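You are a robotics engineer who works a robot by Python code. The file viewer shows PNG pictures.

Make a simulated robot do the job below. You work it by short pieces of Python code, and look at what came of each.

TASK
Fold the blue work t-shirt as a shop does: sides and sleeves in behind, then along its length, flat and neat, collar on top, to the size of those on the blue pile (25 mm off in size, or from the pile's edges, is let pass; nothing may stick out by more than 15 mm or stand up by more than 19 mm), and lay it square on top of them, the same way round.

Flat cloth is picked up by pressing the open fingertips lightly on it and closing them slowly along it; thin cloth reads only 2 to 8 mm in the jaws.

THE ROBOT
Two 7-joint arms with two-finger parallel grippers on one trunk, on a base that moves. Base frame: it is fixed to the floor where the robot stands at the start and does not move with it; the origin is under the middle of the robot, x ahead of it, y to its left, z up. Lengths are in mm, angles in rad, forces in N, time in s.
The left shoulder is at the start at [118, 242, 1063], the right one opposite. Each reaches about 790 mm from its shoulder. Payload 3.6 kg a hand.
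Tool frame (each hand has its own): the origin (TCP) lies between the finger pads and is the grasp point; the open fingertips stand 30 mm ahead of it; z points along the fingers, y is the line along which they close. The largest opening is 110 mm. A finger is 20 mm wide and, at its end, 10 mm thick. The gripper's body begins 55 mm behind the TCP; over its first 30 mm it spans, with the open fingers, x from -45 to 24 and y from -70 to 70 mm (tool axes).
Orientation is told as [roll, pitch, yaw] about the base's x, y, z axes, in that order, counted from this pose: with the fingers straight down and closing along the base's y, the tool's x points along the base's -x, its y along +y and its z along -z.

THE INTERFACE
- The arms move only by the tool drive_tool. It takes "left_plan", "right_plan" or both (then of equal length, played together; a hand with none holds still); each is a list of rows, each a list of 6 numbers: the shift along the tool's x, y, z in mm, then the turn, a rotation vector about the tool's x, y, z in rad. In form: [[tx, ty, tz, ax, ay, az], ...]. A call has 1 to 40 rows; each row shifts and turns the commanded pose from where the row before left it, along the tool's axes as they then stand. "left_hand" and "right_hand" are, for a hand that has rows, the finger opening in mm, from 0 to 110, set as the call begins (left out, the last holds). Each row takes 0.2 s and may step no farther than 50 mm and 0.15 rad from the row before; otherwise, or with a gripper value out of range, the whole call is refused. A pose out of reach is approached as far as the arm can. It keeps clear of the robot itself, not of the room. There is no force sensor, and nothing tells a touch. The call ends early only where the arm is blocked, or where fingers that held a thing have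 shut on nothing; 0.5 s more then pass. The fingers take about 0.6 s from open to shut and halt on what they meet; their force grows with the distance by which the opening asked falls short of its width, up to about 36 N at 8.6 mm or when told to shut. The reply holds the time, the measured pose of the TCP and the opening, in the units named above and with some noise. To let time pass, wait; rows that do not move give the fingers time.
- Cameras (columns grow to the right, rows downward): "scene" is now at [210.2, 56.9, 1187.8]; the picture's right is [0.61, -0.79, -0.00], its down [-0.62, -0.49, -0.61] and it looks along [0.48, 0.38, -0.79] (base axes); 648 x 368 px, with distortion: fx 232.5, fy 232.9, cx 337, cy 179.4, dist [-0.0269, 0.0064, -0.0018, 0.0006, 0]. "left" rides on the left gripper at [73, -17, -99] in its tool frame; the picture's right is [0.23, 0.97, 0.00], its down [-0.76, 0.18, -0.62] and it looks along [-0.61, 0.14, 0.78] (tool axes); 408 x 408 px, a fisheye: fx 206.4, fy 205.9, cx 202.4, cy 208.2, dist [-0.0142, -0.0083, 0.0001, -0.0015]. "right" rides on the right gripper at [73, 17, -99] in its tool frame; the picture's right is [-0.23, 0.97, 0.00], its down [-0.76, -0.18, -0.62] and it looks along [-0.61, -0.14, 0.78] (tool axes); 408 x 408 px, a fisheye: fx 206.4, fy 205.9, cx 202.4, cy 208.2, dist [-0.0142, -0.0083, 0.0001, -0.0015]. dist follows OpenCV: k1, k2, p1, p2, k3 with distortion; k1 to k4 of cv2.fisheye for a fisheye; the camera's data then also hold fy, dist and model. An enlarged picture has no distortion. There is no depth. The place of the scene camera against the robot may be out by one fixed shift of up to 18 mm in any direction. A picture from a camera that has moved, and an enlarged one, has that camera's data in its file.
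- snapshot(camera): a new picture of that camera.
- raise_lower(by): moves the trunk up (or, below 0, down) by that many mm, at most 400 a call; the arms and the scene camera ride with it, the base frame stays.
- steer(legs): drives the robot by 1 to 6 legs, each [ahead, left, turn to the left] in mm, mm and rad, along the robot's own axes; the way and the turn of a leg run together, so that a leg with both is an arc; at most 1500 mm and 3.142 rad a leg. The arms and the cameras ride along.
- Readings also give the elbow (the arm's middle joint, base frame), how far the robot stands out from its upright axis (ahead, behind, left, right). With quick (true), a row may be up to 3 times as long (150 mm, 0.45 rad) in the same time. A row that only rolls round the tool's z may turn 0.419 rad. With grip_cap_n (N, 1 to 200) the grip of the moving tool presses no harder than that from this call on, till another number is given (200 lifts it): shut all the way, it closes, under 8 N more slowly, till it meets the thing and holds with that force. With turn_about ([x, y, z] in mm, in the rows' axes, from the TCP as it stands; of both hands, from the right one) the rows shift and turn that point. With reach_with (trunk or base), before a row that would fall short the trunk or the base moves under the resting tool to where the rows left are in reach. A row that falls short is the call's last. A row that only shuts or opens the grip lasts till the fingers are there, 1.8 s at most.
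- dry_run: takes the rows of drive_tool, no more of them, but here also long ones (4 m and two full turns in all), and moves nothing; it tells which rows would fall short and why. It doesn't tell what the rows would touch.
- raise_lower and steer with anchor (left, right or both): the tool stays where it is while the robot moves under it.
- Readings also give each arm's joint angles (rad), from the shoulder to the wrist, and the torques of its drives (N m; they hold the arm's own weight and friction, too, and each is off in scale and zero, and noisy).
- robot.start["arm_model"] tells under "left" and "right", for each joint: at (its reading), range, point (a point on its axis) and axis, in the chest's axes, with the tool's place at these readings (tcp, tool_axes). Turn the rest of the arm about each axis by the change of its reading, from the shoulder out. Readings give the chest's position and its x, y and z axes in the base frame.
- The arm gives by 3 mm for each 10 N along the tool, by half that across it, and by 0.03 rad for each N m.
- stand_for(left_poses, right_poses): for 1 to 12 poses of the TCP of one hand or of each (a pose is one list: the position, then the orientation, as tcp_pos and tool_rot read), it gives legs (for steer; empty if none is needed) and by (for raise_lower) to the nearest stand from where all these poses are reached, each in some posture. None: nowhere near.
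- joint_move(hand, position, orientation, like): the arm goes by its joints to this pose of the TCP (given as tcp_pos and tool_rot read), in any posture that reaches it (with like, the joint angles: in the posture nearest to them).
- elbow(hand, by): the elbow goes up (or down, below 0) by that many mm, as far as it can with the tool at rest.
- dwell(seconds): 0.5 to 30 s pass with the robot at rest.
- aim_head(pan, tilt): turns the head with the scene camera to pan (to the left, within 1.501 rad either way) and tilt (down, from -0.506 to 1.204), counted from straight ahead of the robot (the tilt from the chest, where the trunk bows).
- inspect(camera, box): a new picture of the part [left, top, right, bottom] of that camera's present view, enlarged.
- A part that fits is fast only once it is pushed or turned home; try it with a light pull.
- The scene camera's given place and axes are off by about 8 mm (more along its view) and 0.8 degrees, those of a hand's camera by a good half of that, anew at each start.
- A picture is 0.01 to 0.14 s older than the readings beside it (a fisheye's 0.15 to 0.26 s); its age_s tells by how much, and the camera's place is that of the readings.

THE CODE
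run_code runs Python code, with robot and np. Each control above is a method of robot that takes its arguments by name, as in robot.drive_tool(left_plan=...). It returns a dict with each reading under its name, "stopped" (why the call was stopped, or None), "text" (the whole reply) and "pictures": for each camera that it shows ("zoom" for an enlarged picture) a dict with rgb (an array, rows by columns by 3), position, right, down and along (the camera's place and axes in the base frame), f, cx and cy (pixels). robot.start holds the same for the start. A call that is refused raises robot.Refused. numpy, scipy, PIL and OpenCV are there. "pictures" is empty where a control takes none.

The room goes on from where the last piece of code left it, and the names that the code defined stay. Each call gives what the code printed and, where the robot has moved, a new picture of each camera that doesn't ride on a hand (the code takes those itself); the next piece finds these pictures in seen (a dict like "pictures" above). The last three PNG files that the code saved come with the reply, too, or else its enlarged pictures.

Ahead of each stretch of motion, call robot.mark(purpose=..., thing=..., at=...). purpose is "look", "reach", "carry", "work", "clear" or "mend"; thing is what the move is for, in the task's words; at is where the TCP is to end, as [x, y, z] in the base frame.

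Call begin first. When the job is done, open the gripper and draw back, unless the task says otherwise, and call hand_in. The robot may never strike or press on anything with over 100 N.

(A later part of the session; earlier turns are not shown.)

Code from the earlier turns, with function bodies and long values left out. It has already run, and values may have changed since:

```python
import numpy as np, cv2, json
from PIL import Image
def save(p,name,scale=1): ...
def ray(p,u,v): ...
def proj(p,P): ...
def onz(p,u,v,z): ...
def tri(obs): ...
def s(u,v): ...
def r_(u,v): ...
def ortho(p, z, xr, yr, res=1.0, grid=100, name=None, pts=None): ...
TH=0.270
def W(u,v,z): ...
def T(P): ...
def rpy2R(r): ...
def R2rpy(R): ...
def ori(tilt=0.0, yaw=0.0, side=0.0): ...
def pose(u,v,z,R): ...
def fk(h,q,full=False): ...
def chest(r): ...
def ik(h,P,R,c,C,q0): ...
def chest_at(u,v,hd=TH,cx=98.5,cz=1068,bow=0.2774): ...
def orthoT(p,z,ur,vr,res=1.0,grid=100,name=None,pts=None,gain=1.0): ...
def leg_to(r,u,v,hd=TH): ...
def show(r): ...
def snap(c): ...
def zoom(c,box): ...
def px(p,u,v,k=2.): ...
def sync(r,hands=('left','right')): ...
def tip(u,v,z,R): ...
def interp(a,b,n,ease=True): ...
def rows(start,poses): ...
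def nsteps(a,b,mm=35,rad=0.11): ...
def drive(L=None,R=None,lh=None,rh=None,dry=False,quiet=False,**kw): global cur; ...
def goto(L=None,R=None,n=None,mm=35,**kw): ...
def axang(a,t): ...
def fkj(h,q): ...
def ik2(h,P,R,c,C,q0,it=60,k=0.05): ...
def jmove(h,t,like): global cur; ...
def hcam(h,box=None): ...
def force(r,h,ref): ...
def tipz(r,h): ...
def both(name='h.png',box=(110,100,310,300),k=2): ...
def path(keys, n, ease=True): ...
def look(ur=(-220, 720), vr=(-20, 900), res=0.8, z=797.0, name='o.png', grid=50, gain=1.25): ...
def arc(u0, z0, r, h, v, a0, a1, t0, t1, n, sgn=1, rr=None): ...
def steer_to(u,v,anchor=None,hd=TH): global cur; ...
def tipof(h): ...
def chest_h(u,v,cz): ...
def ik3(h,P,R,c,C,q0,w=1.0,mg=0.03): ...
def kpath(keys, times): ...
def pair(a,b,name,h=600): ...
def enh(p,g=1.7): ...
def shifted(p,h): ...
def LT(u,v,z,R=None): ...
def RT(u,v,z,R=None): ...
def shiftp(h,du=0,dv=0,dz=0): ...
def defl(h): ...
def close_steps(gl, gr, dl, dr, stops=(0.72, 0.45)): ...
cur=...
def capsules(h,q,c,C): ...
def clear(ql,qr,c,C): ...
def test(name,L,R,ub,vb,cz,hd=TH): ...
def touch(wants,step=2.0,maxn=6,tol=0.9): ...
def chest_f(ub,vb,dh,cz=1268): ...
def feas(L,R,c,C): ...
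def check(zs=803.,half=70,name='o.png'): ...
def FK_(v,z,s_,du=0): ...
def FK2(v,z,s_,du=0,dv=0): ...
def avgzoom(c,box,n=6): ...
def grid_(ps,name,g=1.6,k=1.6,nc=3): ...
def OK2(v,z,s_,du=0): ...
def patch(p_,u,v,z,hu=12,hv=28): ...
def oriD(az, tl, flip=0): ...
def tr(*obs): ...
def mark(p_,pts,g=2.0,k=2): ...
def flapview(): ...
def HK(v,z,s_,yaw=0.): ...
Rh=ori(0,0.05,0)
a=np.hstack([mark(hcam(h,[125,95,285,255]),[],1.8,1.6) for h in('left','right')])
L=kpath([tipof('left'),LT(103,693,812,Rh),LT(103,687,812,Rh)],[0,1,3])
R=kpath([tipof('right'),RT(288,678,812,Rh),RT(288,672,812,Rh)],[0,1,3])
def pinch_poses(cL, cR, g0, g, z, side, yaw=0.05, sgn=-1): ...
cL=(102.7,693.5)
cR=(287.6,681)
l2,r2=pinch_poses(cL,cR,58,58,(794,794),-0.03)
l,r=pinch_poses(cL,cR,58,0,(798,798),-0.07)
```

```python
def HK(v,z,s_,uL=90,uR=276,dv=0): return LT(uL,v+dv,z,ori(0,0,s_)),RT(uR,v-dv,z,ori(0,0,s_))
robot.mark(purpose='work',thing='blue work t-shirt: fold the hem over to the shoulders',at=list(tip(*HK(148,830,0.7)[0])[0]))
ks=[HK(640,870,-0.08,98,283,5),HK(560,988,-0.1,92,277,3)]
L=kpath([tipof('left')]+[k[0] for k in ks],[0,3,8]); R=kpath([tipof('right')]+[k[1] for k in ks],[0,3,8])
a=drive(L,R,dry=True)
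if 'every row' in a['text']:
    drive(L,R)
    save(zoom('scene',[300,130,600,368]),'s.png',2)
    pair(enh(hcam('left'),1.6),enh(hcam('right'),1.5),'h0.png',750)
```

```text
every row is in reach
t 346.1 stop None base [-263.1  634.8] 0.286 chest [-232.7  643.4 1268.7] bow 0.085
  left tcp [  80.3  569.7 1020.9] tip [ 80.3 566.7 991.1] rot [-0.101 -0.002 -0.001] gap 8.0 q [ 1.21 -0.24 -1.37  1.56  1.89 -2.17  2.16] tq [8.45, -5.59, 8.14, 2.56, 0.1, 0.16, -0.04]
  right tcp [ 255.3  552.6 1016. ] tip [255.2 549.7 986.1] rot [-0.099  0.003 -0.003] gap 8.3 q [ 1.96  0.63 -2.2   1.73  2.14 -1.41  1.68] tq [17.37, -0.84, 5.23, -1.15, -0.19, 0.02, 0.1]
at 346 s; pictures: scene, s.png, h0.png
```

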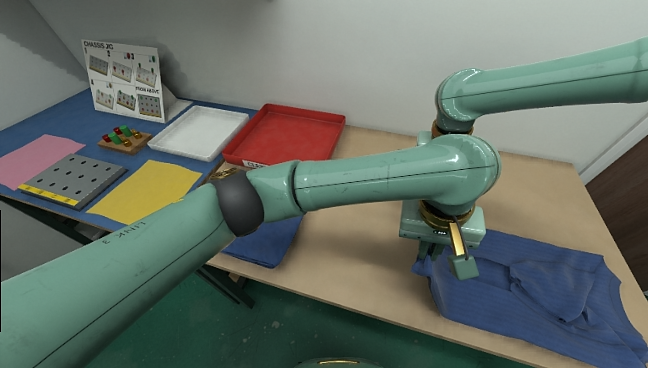

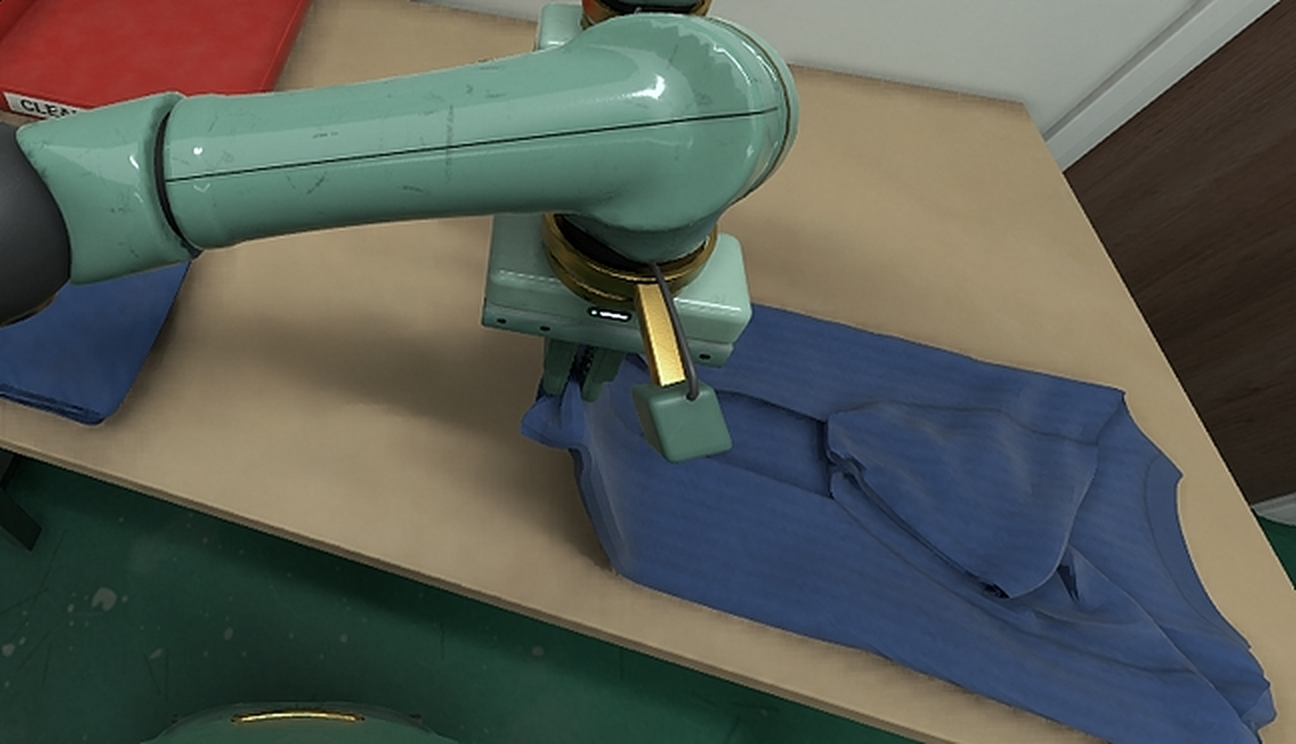

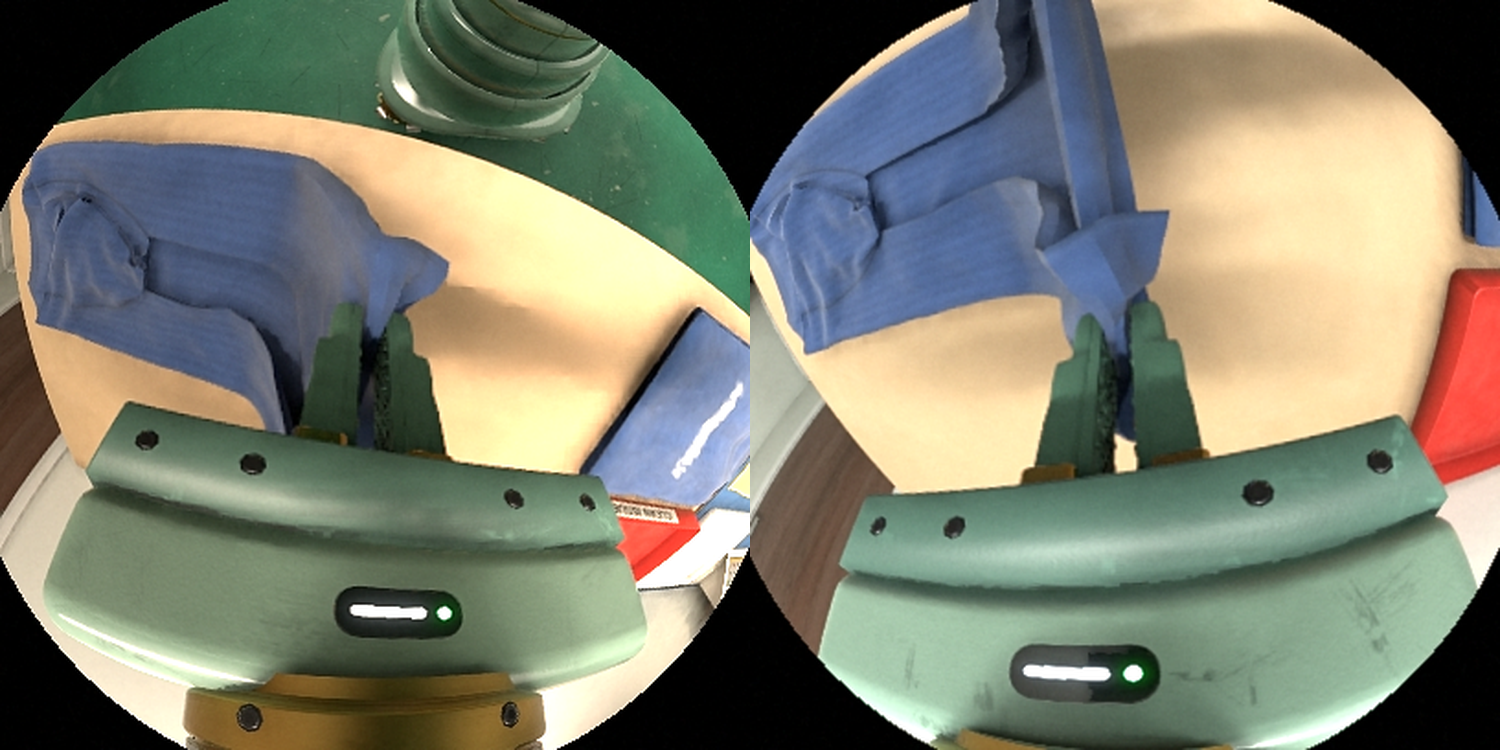

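```python
steer_to(-265,305,hd=cur['robot x, y, heading'][2])
save(zoom('scene',[230,130,560,368]),'s.png',2)
pair(enh(hcam('left'),1.6),enh(hcam('right'),1.5),'h0.png',750)
for dh in (0.28,0.14,0.):
    print(dh,[(vb,feas(tipof('left'),tipof('right'),*chest_f(-268,vb,dh)),feas(*HK(148,830,0.7),*chest_f(-268,vb,dh)),feas(*HK(25,806,0.),*chest_f(-268,vb,dh))) for vb in (60,90,120,150,180)])
```

```text
t 349.4 stop None base [-258.1  304. ] 0.296 chest [-228.   311.3 1268.3] bow 0.085
  left tcp [  85.5  239.5 1020.9] tip [ 85.6 236.4 991.1] rot [-0.103 -0.002  0.006] gap 8.0 q [ 1.21 -0.24 -1.37  1.56  1.89 -2.17  2.16] tq [8.41, -5.74, 8.33, 2.93, 0.1, 0.23, -0.05]
  right tcp [ 260.1  223.8 1015.4] tip [260.  220.8 985.6] rot [-0.1    0.004  0.004] gap 8.3 q [ 1.96  0.62 -2.2   1.73  2.14 -1.41  1.68] tq [17.67, -1.34, 5.03, -1.63, -0.11, -0.08, 0.11]
0.28 [(60, True, True, True), (90, True, False, True), (120, True, False, False), (150, True, False, False), (180, True, False, False)]
0.14 [(60, False, True, True), (90, False, True, True), (120, True, False, True), (150, True, False, False), (180, True, False, False)]
0.0 [(60, False, True, True), (90, False, True, True), (120, False, True, True), (150, False, True, True), (180, True, False, True)]
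at 350 s; pictures: scene, s.png, h0.png
```

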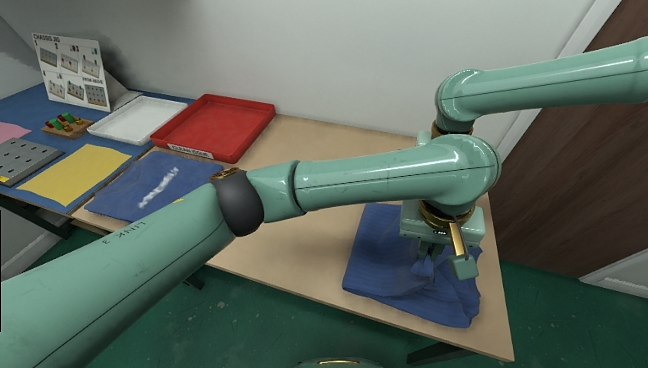

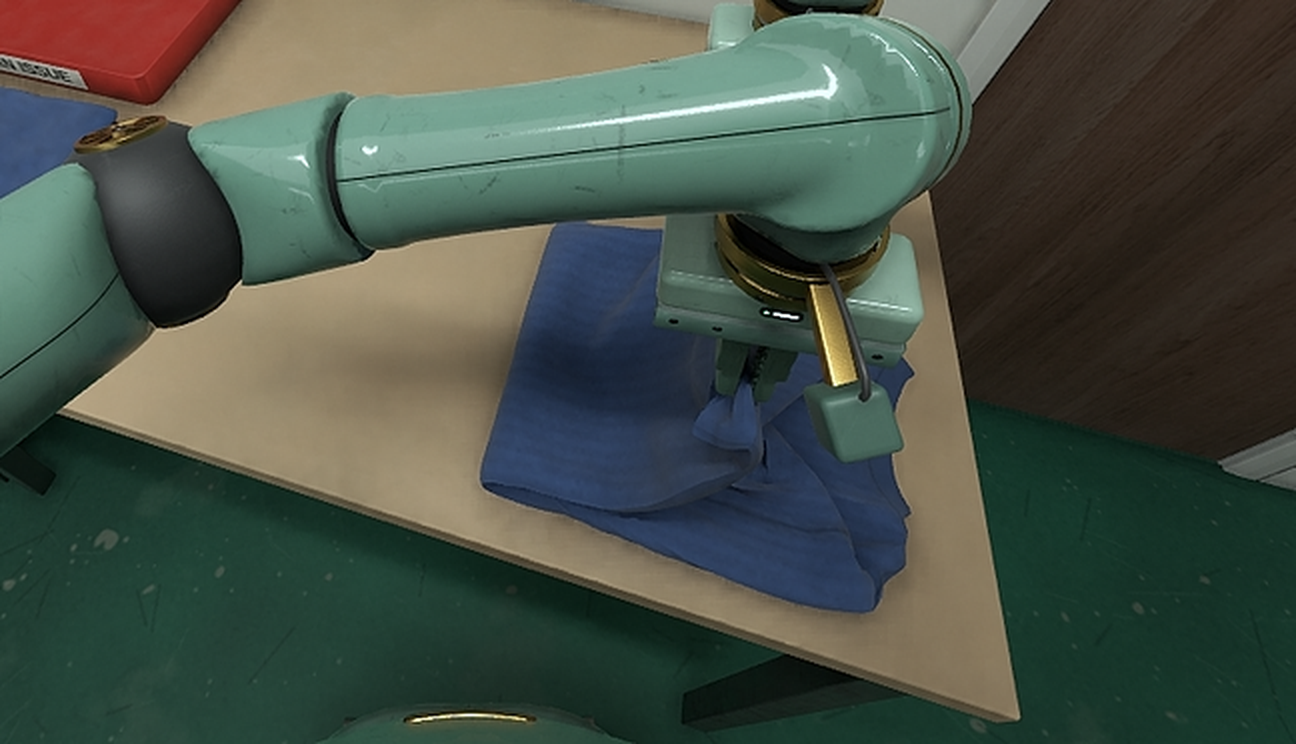

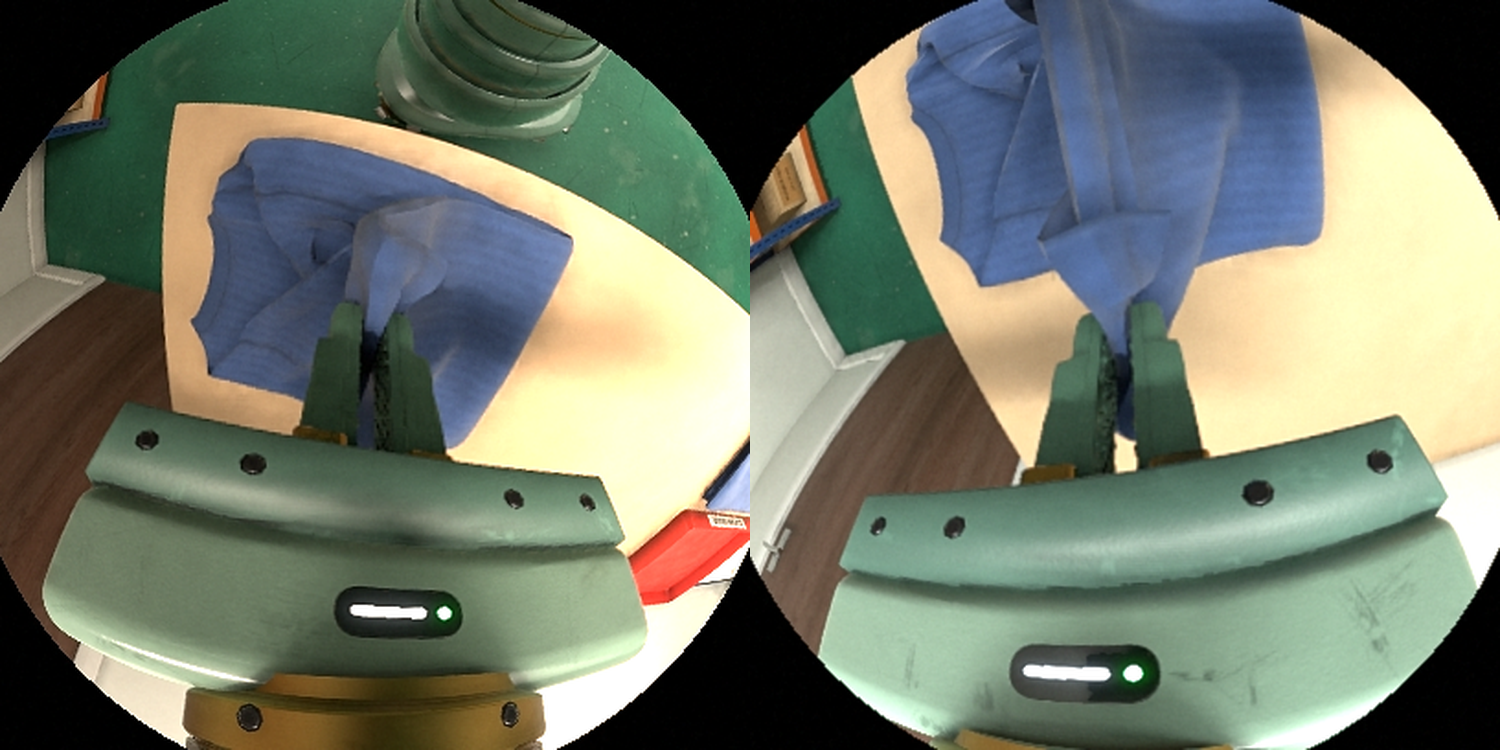

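```python
steer_to(-270,68,anchor='both',hd=TH+0.28)
a=orthoT(shifted(hcam('left'),'left'),806,(0,360),(0,500),0.6,grid=20,gain=1.7)
b=orthoT(shifted(hcam('right'),'right'),806,(0,360),(0,500),0.6,grid=20,gain=1.6)
pair(a,b,'h0.png',a.shape[0])
Z=look(ur=(0,380),vr=(-40,520),res=0.5,z=806.,grid=20,gain=1.7)
```

```text
t 355.3 stop None base [-273.2   72.8] 0.277 chest [-243.2   79.9 1269.1] bow 0.084
  left tcp [  82.3  245.9 1020.9] tip [ 82.3 242.9 991. ] rot [-0.099  0.     0.007] gap 8.0 q [ 1.16  0.46 -1.19  1.97  2.04 -2.22  1.9 ] tq [9.52, -0.34, 8.23, 2.18, 0.04, 0.16, -0.04]
  right tcp [ 257.   230.2 1015.6] tip [257.  227.1 985.8] rot [-0.103  0.     0.009] gap 8.3 q [ 1.72 -0.15 -2.04  0.78  2.42 -1.65  1.64] tq [21.15, 1.8, 3.47, -2.08, -0.14, -0.01, 0.11]
at 356 s; pictures: scene, h0.png, o.png
```

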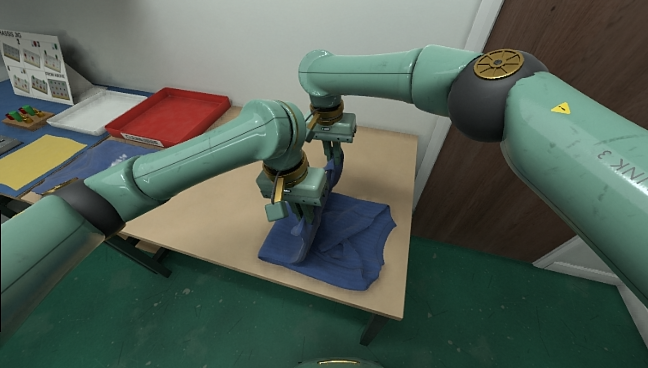

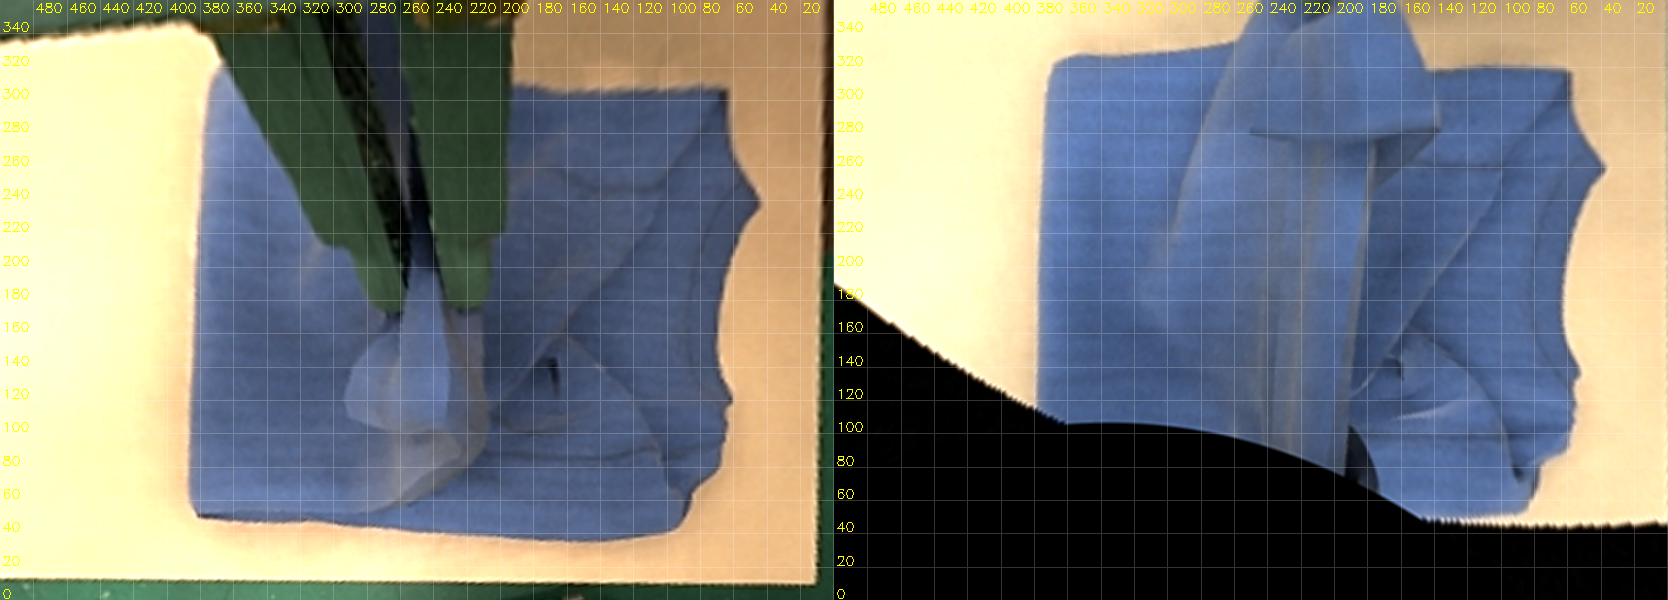

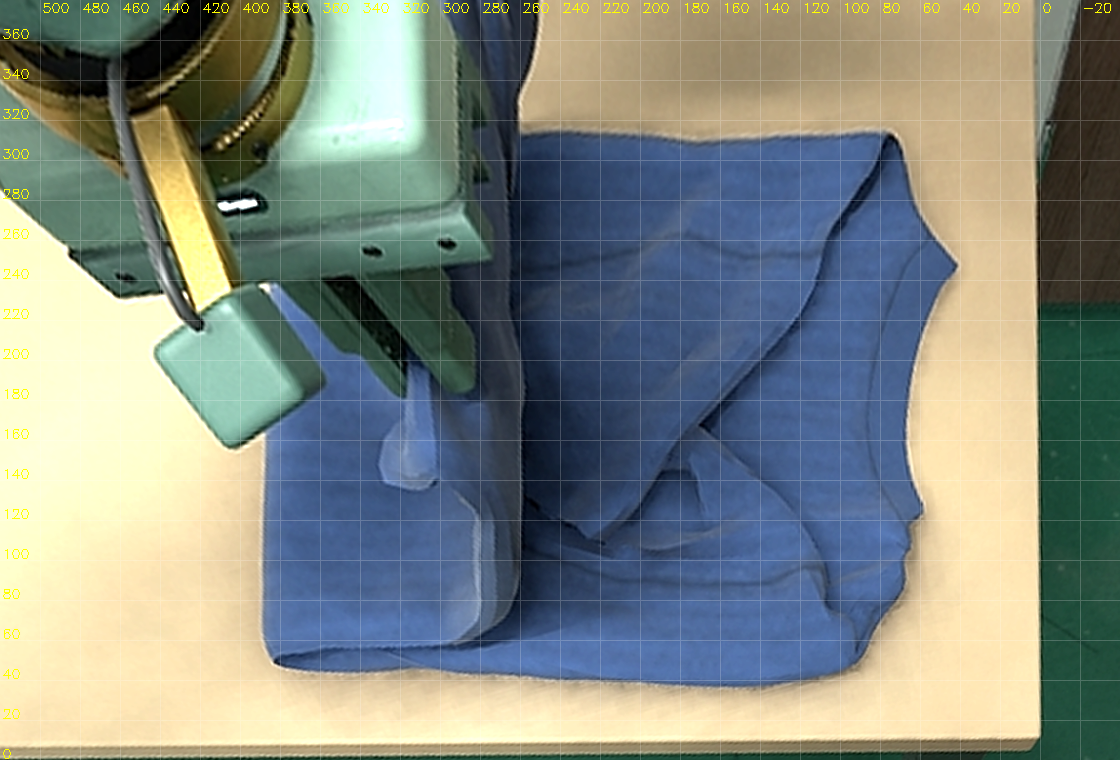

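```python
ks=[HK(310,1035,0.3,92,277,4),HK(405,1060,0.68,90,275,4),HK(345,1040,0.68,88,273,3),HK(282,985,0.68,86,272,3),HK(226,905,0.7,85,271,2)]
L=kpath([tipof('left')]+[k[0] for k in ks],[0,4,8,11,14,17]); R=kpath([tipof('right')]+[k[1] for k in ks],[0,4,8,11,14,17])
a=drive(L,R,dry=True)
if 'every row' in a['text']:
    robot.mark(purpose='work',thing='blue work t-shirt: lay the hem on the shoulders',at=list(tip(*HK(150,830,0.72,85,271)[0])[0]))
    drive(L,R)
    a=orthoT(shifted(hcam('left'),'left'),808,(0,360),(0,500),0.6,grid=20,gain=1.7)
    b=orthoT(shifted(hcam('right'),'right'),808,(0,360),(0,500),0.6,grid=20,gain=1.6)
    pair(a,b,'h0.png',a.shape[0])
    Z=look(ur=(0,380),vr=(-40,520),res=0.5,z=808.,grid=20,gain=1.7)
```

```text
every row is in reach
t 360.1 stop None base [-273.2   72.8] 0.277 chest [-243.4   80.2 1269.4] bow 0.084
  left tcp [ 73.3 213.7 930.1] tip [ 73.3 233.  907.2] rot [ 0.7   -0.004  0.002] gap 7.7 q [ 1.48 -0.1  -2.03  1.55  2.16 -2.32  2.32] tq [9.24, -1.85, 7.78, 0.7, 0.11, -0.16, -0.06]
  right tcp [248.8 200.7 926.3] tip [248.7 220.  903.3] rot [ 0.698  0.002 -0.001] gap 8.2 q [ 1.42  0.42 -1.86  1.35  1.97 -0.6   1.16] tq [19.33, 0.89, 5.43, 0.64, -0.08, 0.56, 0.1]
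at 360 s; pictures: scene, h0.png, o.png
```

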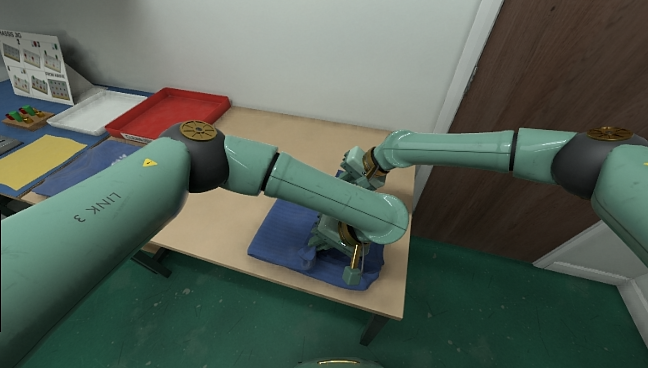

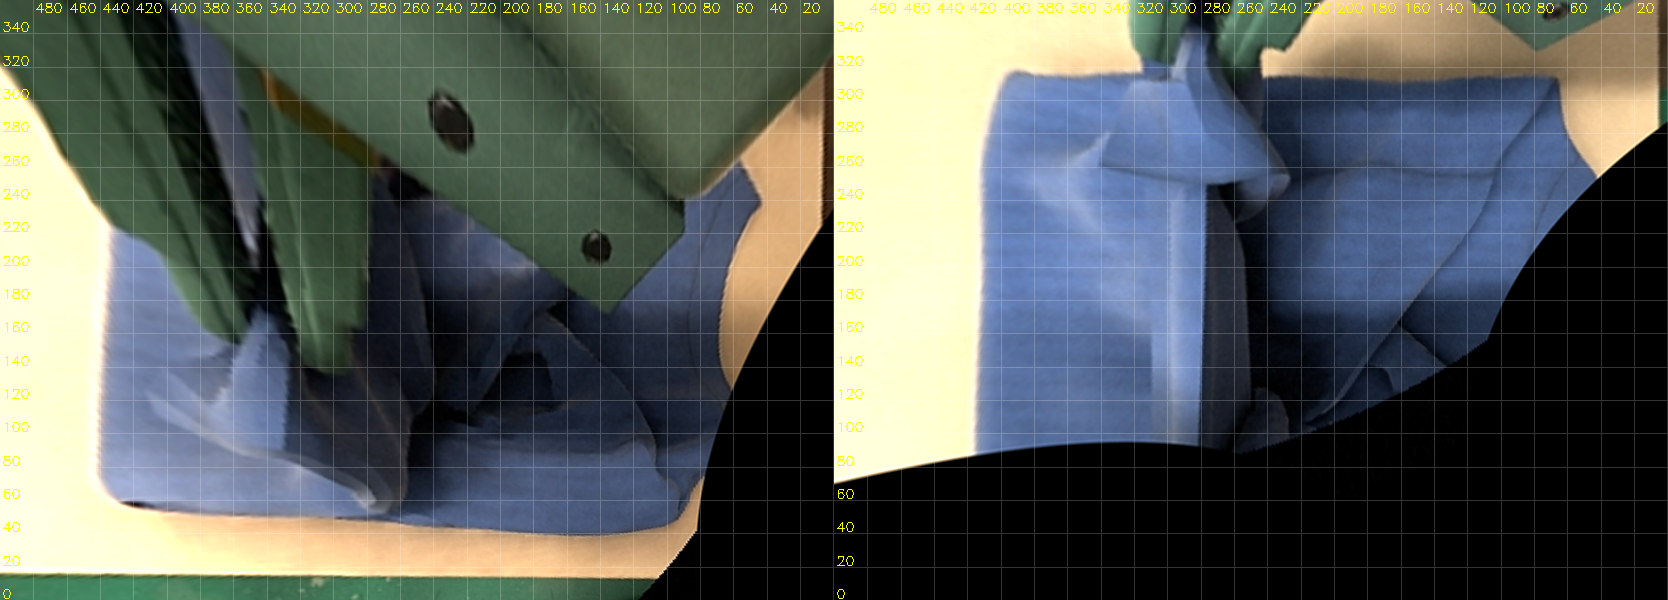

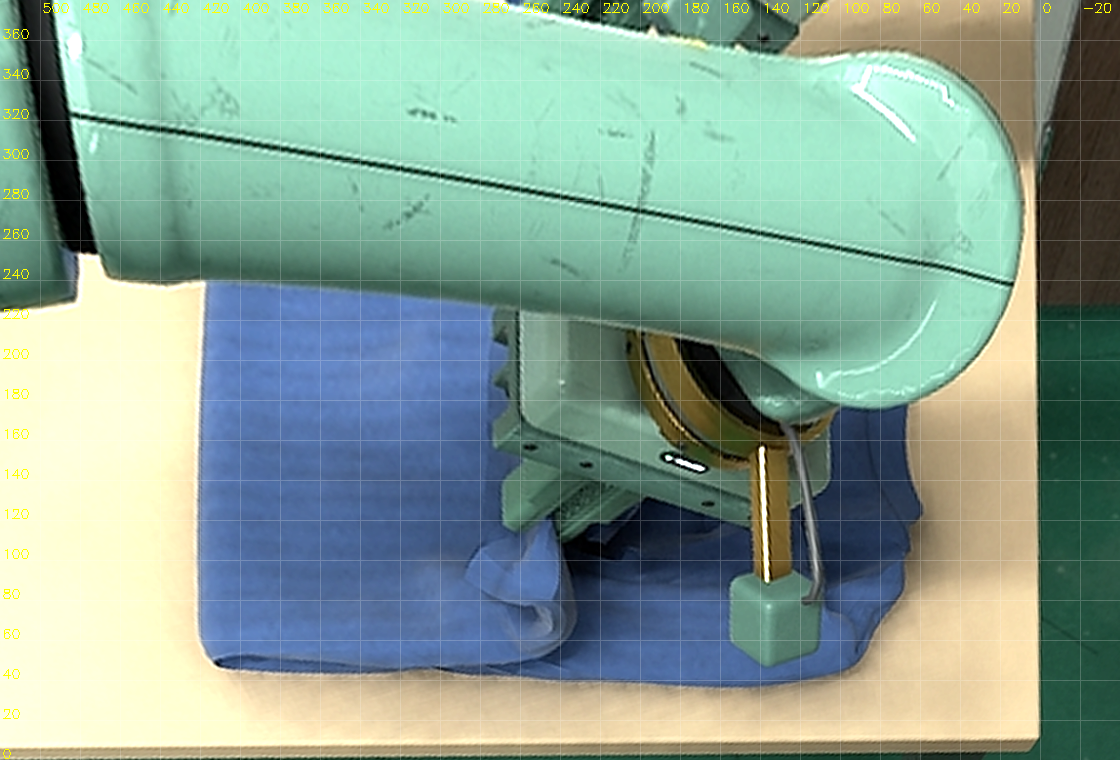

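```python
ks=[HK(186,865,0.72,85,271,2),HK(151,834,0.75,84,271,2)]
L=kpath([tipof('left')]+[k[0] for k in ks],[0,3,6]); R=kpath([tipof('right')]+[k[1] for k in ks],[0,3,6])
a=drive(L,R,dry=True)
if 'every row' in a['text']:
    drive(L,R)
    pair(enh(hcam('left'),1.6),enh(hcam('right'),1.5),'h0.png',750)
    Z=look(ur=(0,380),vr=(-40,520),res=0.5,z=808.,grid=20,gain=1.7)
```

```text
every row is in reach
t 362.1 stop None base [-273.2   72.8] 0.277 chest [-243.1   79.8 1269.1] bow 0.084
  left tcp [ 72.4 137.6 858.6] tip [ 72.4 158.  836.6] rot [ 0.749 -0.004  0.003] gap 7.7 q [ 1.2  -0.39 -2.07  1.05  2.02 -2.32  2.2 ] tq [8.13, -5.9, 6.43, 0.95, 0.21, -0.08, -0.05]
  right tcp [248.8 123.6 853.8] tip [248.8 144.  831.8] rot [ 0.747 -0.002  0.002] gap 8.2 q [ 1.16  0.58 -1.7   1.32  2.05 -0.57  0.77] tq [18.08, 3.43, 5.77, 1.79, 0.05, 0.64, 0.04]
at 365 s; pictures: scene, h0.png, o.png
```

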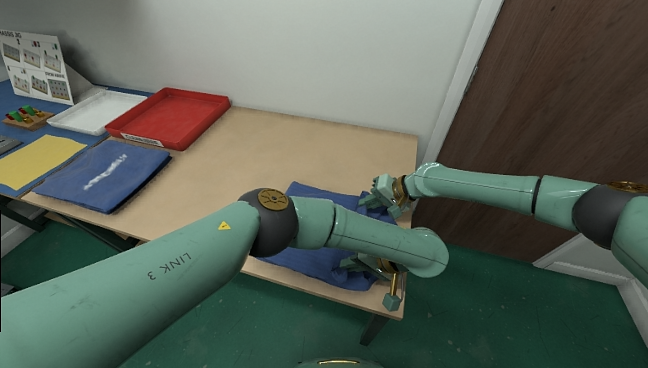

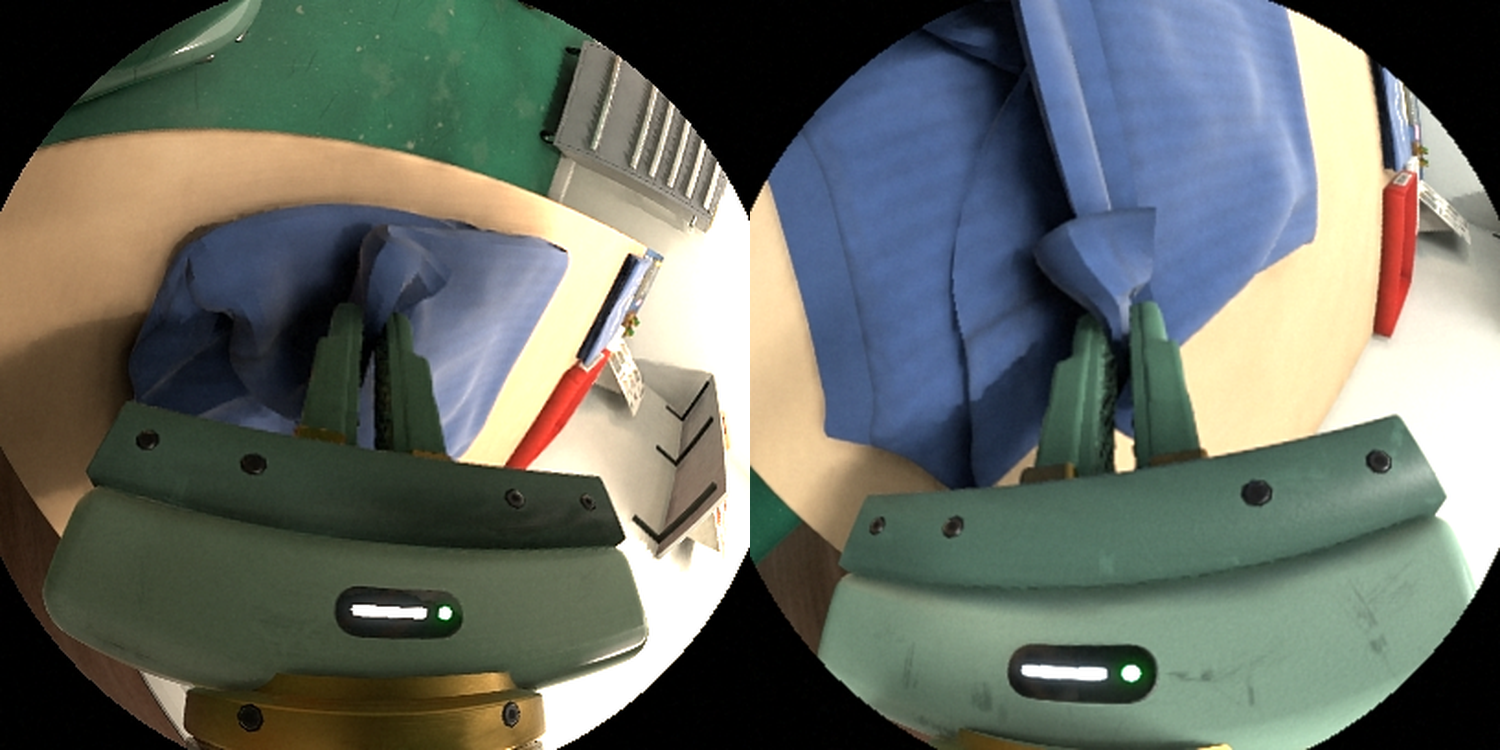

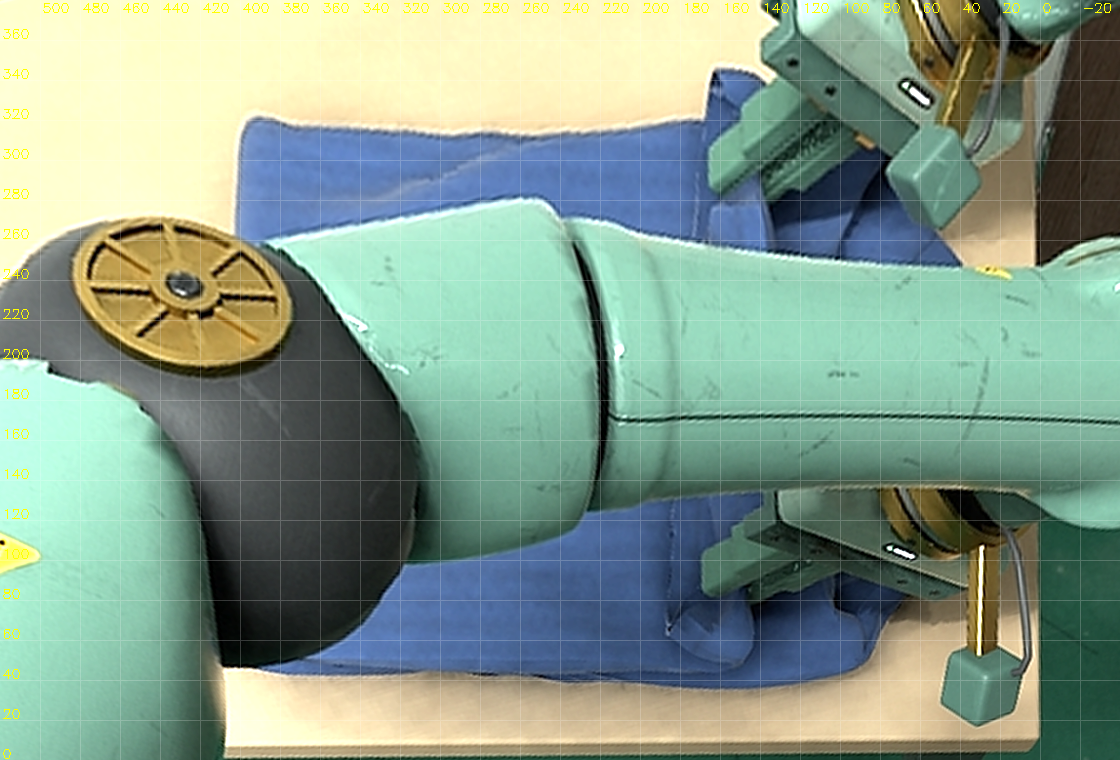

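```python
show(cur)
Z=look(ur=(-20,380),vr=(-40,480),res=0.5,z=812.,name='o.png',grid=50)
both('h.png')
S=snap('scene'); Image.fromarray(S['rgb']).resize((1296,736),Image.LANCZOS).save('s.png')
```

```text
t 362.1 stop None base [-273.2   72.8] 0.277 chest [-243.1   79.8 1269.1] bow 0.084
  left tcp [ 72.4 137.6 858.6] tip [ 72.4 158.  836.6] rot [ 0.749 -0.004  0.003] gap 7.7 q [ 1.2  -0.39 -2.07  1.05  2.02 -2.32  2.2 ] tq [8.13, -5.9, 6.43, 0.95, 0.21, -0.08, -0.05]
  right tcp [248.8 123.6 853.8] tip [248.8 144.  831.8] rot [ 0.747 -0.002  0.002] gap 8.2 q [ 1.16  0.58 -1.7   1.32  2.05 -0.57  0.77] tq [18.08, 3.43, 5.77, 1.79, 0.05, 0.64, 0.04]
at 371 s; pictures: o.png, h.png, s.png
```

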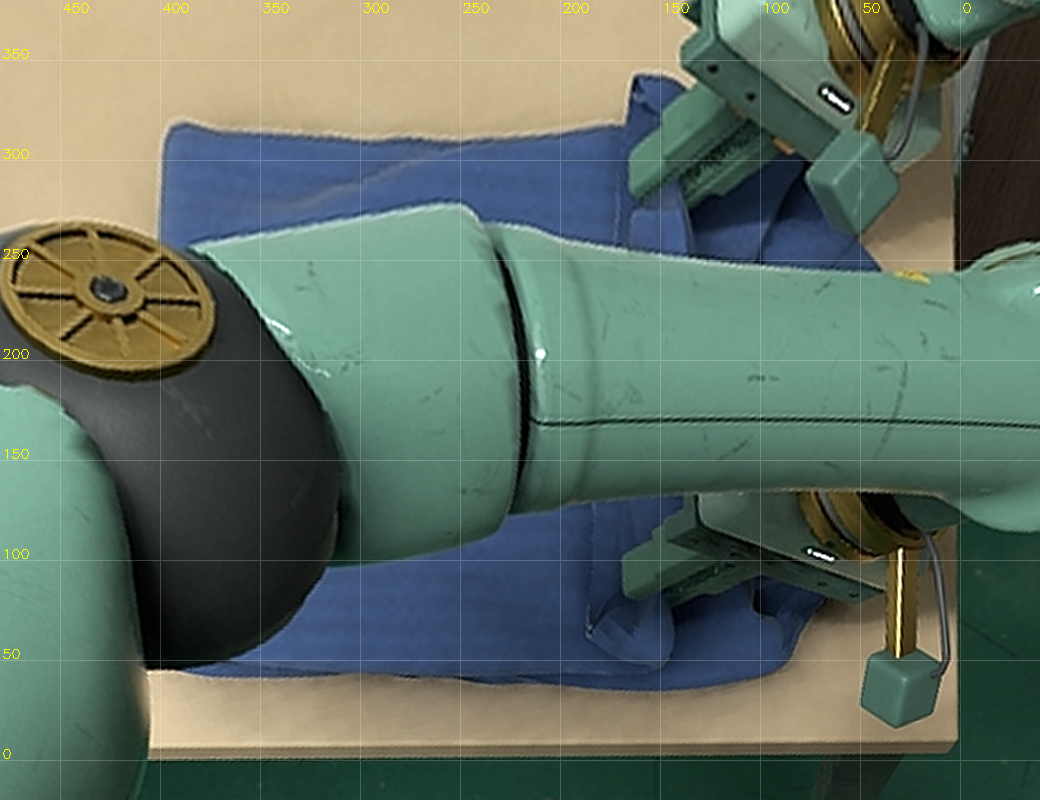

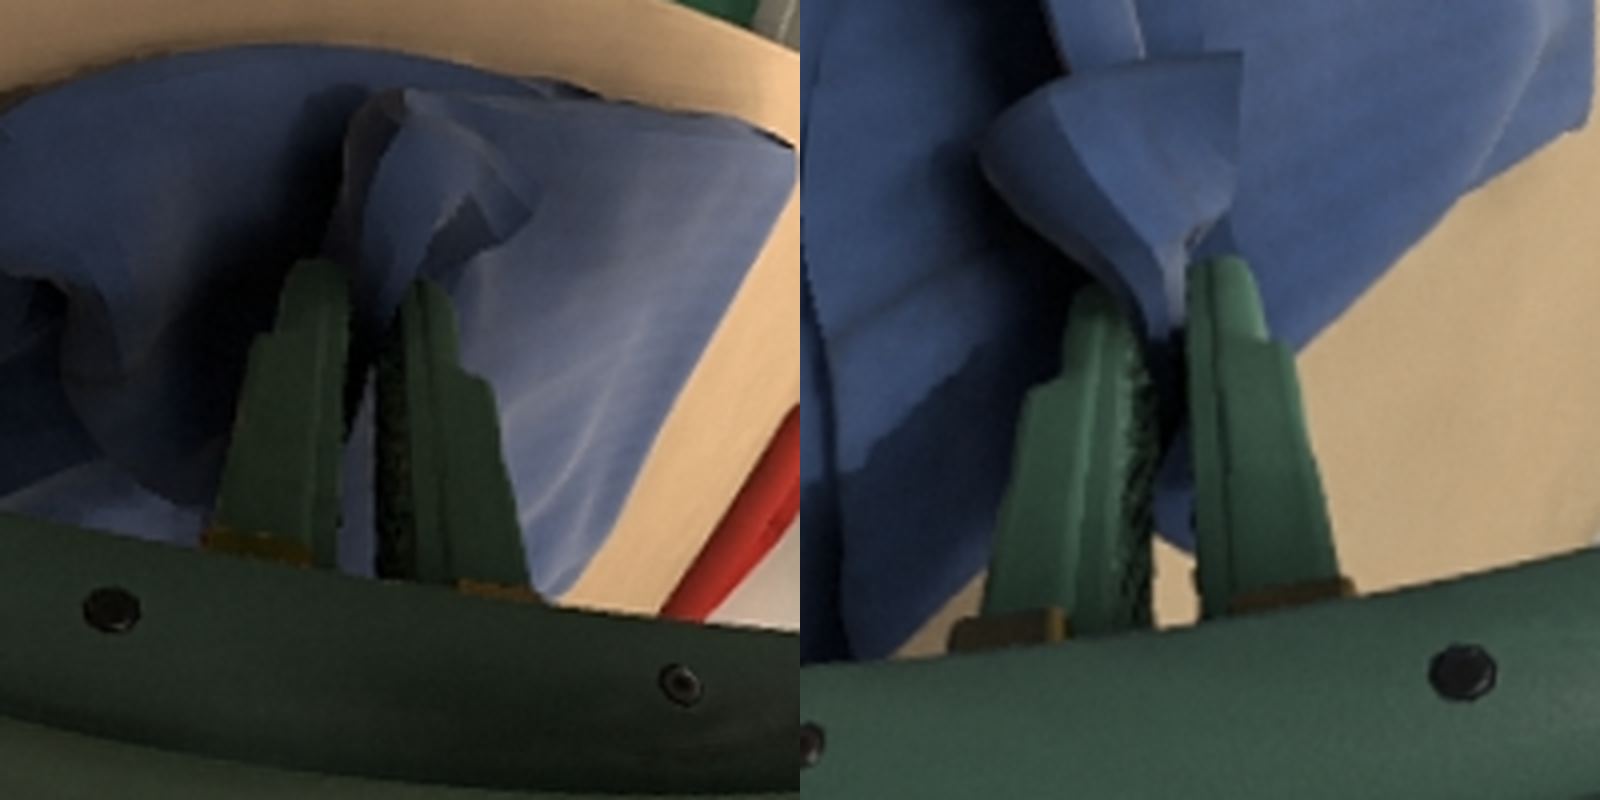

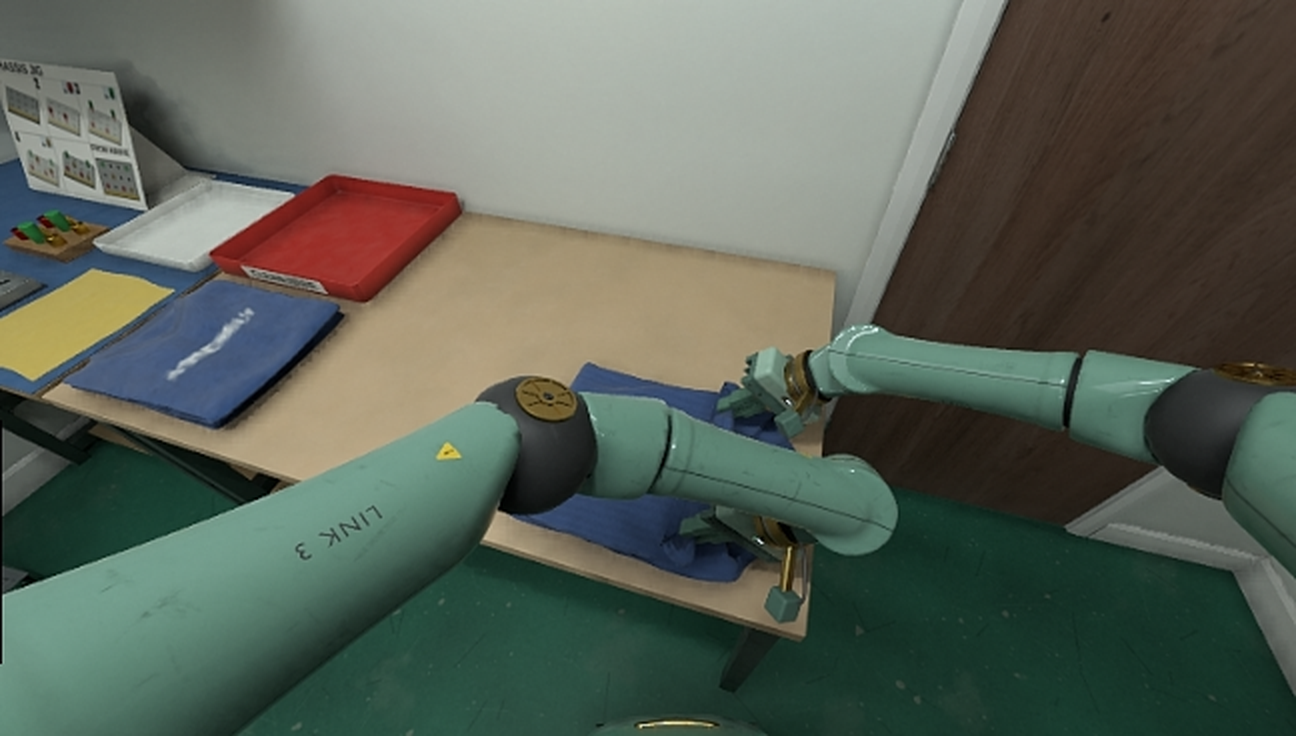

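```python
pl=avgzoom('left',[100,70,310,280],4); pr=avgzoom('right',[100,70,310,280],4)
def g(p,gain=1.7):
    return np.clip(p['rgb'].astype(float)*gain,0,255).astype(np.uint8)
print(pl['rgb'].shape)
pair(g(pl),g(pr),'h.png',800)
ps=avgzoom('scene',[325,165,415,300],6); print(ps['rgb'].shape)
im=Image.fromarray(g(ps,1.4)); im.resize((im.width*2,im.height*2),Image.LANCZOS).save('s.png')
fl=hcam('left'); fr=hcam('right'); pair(g(fl,1.5),g(fr,1.5),'f.png',816)
print(T(pl['position']),T(pr['position']),T(ps['position']))
```

```text
(408, 408, 3)
(372, 648, 3)
[ -3.8  55.7 922.6] [178.5  73.4 932.7] [-132.   112.1 1400.3]
at 376 s; pictures: h.png, s.png, f.png
```

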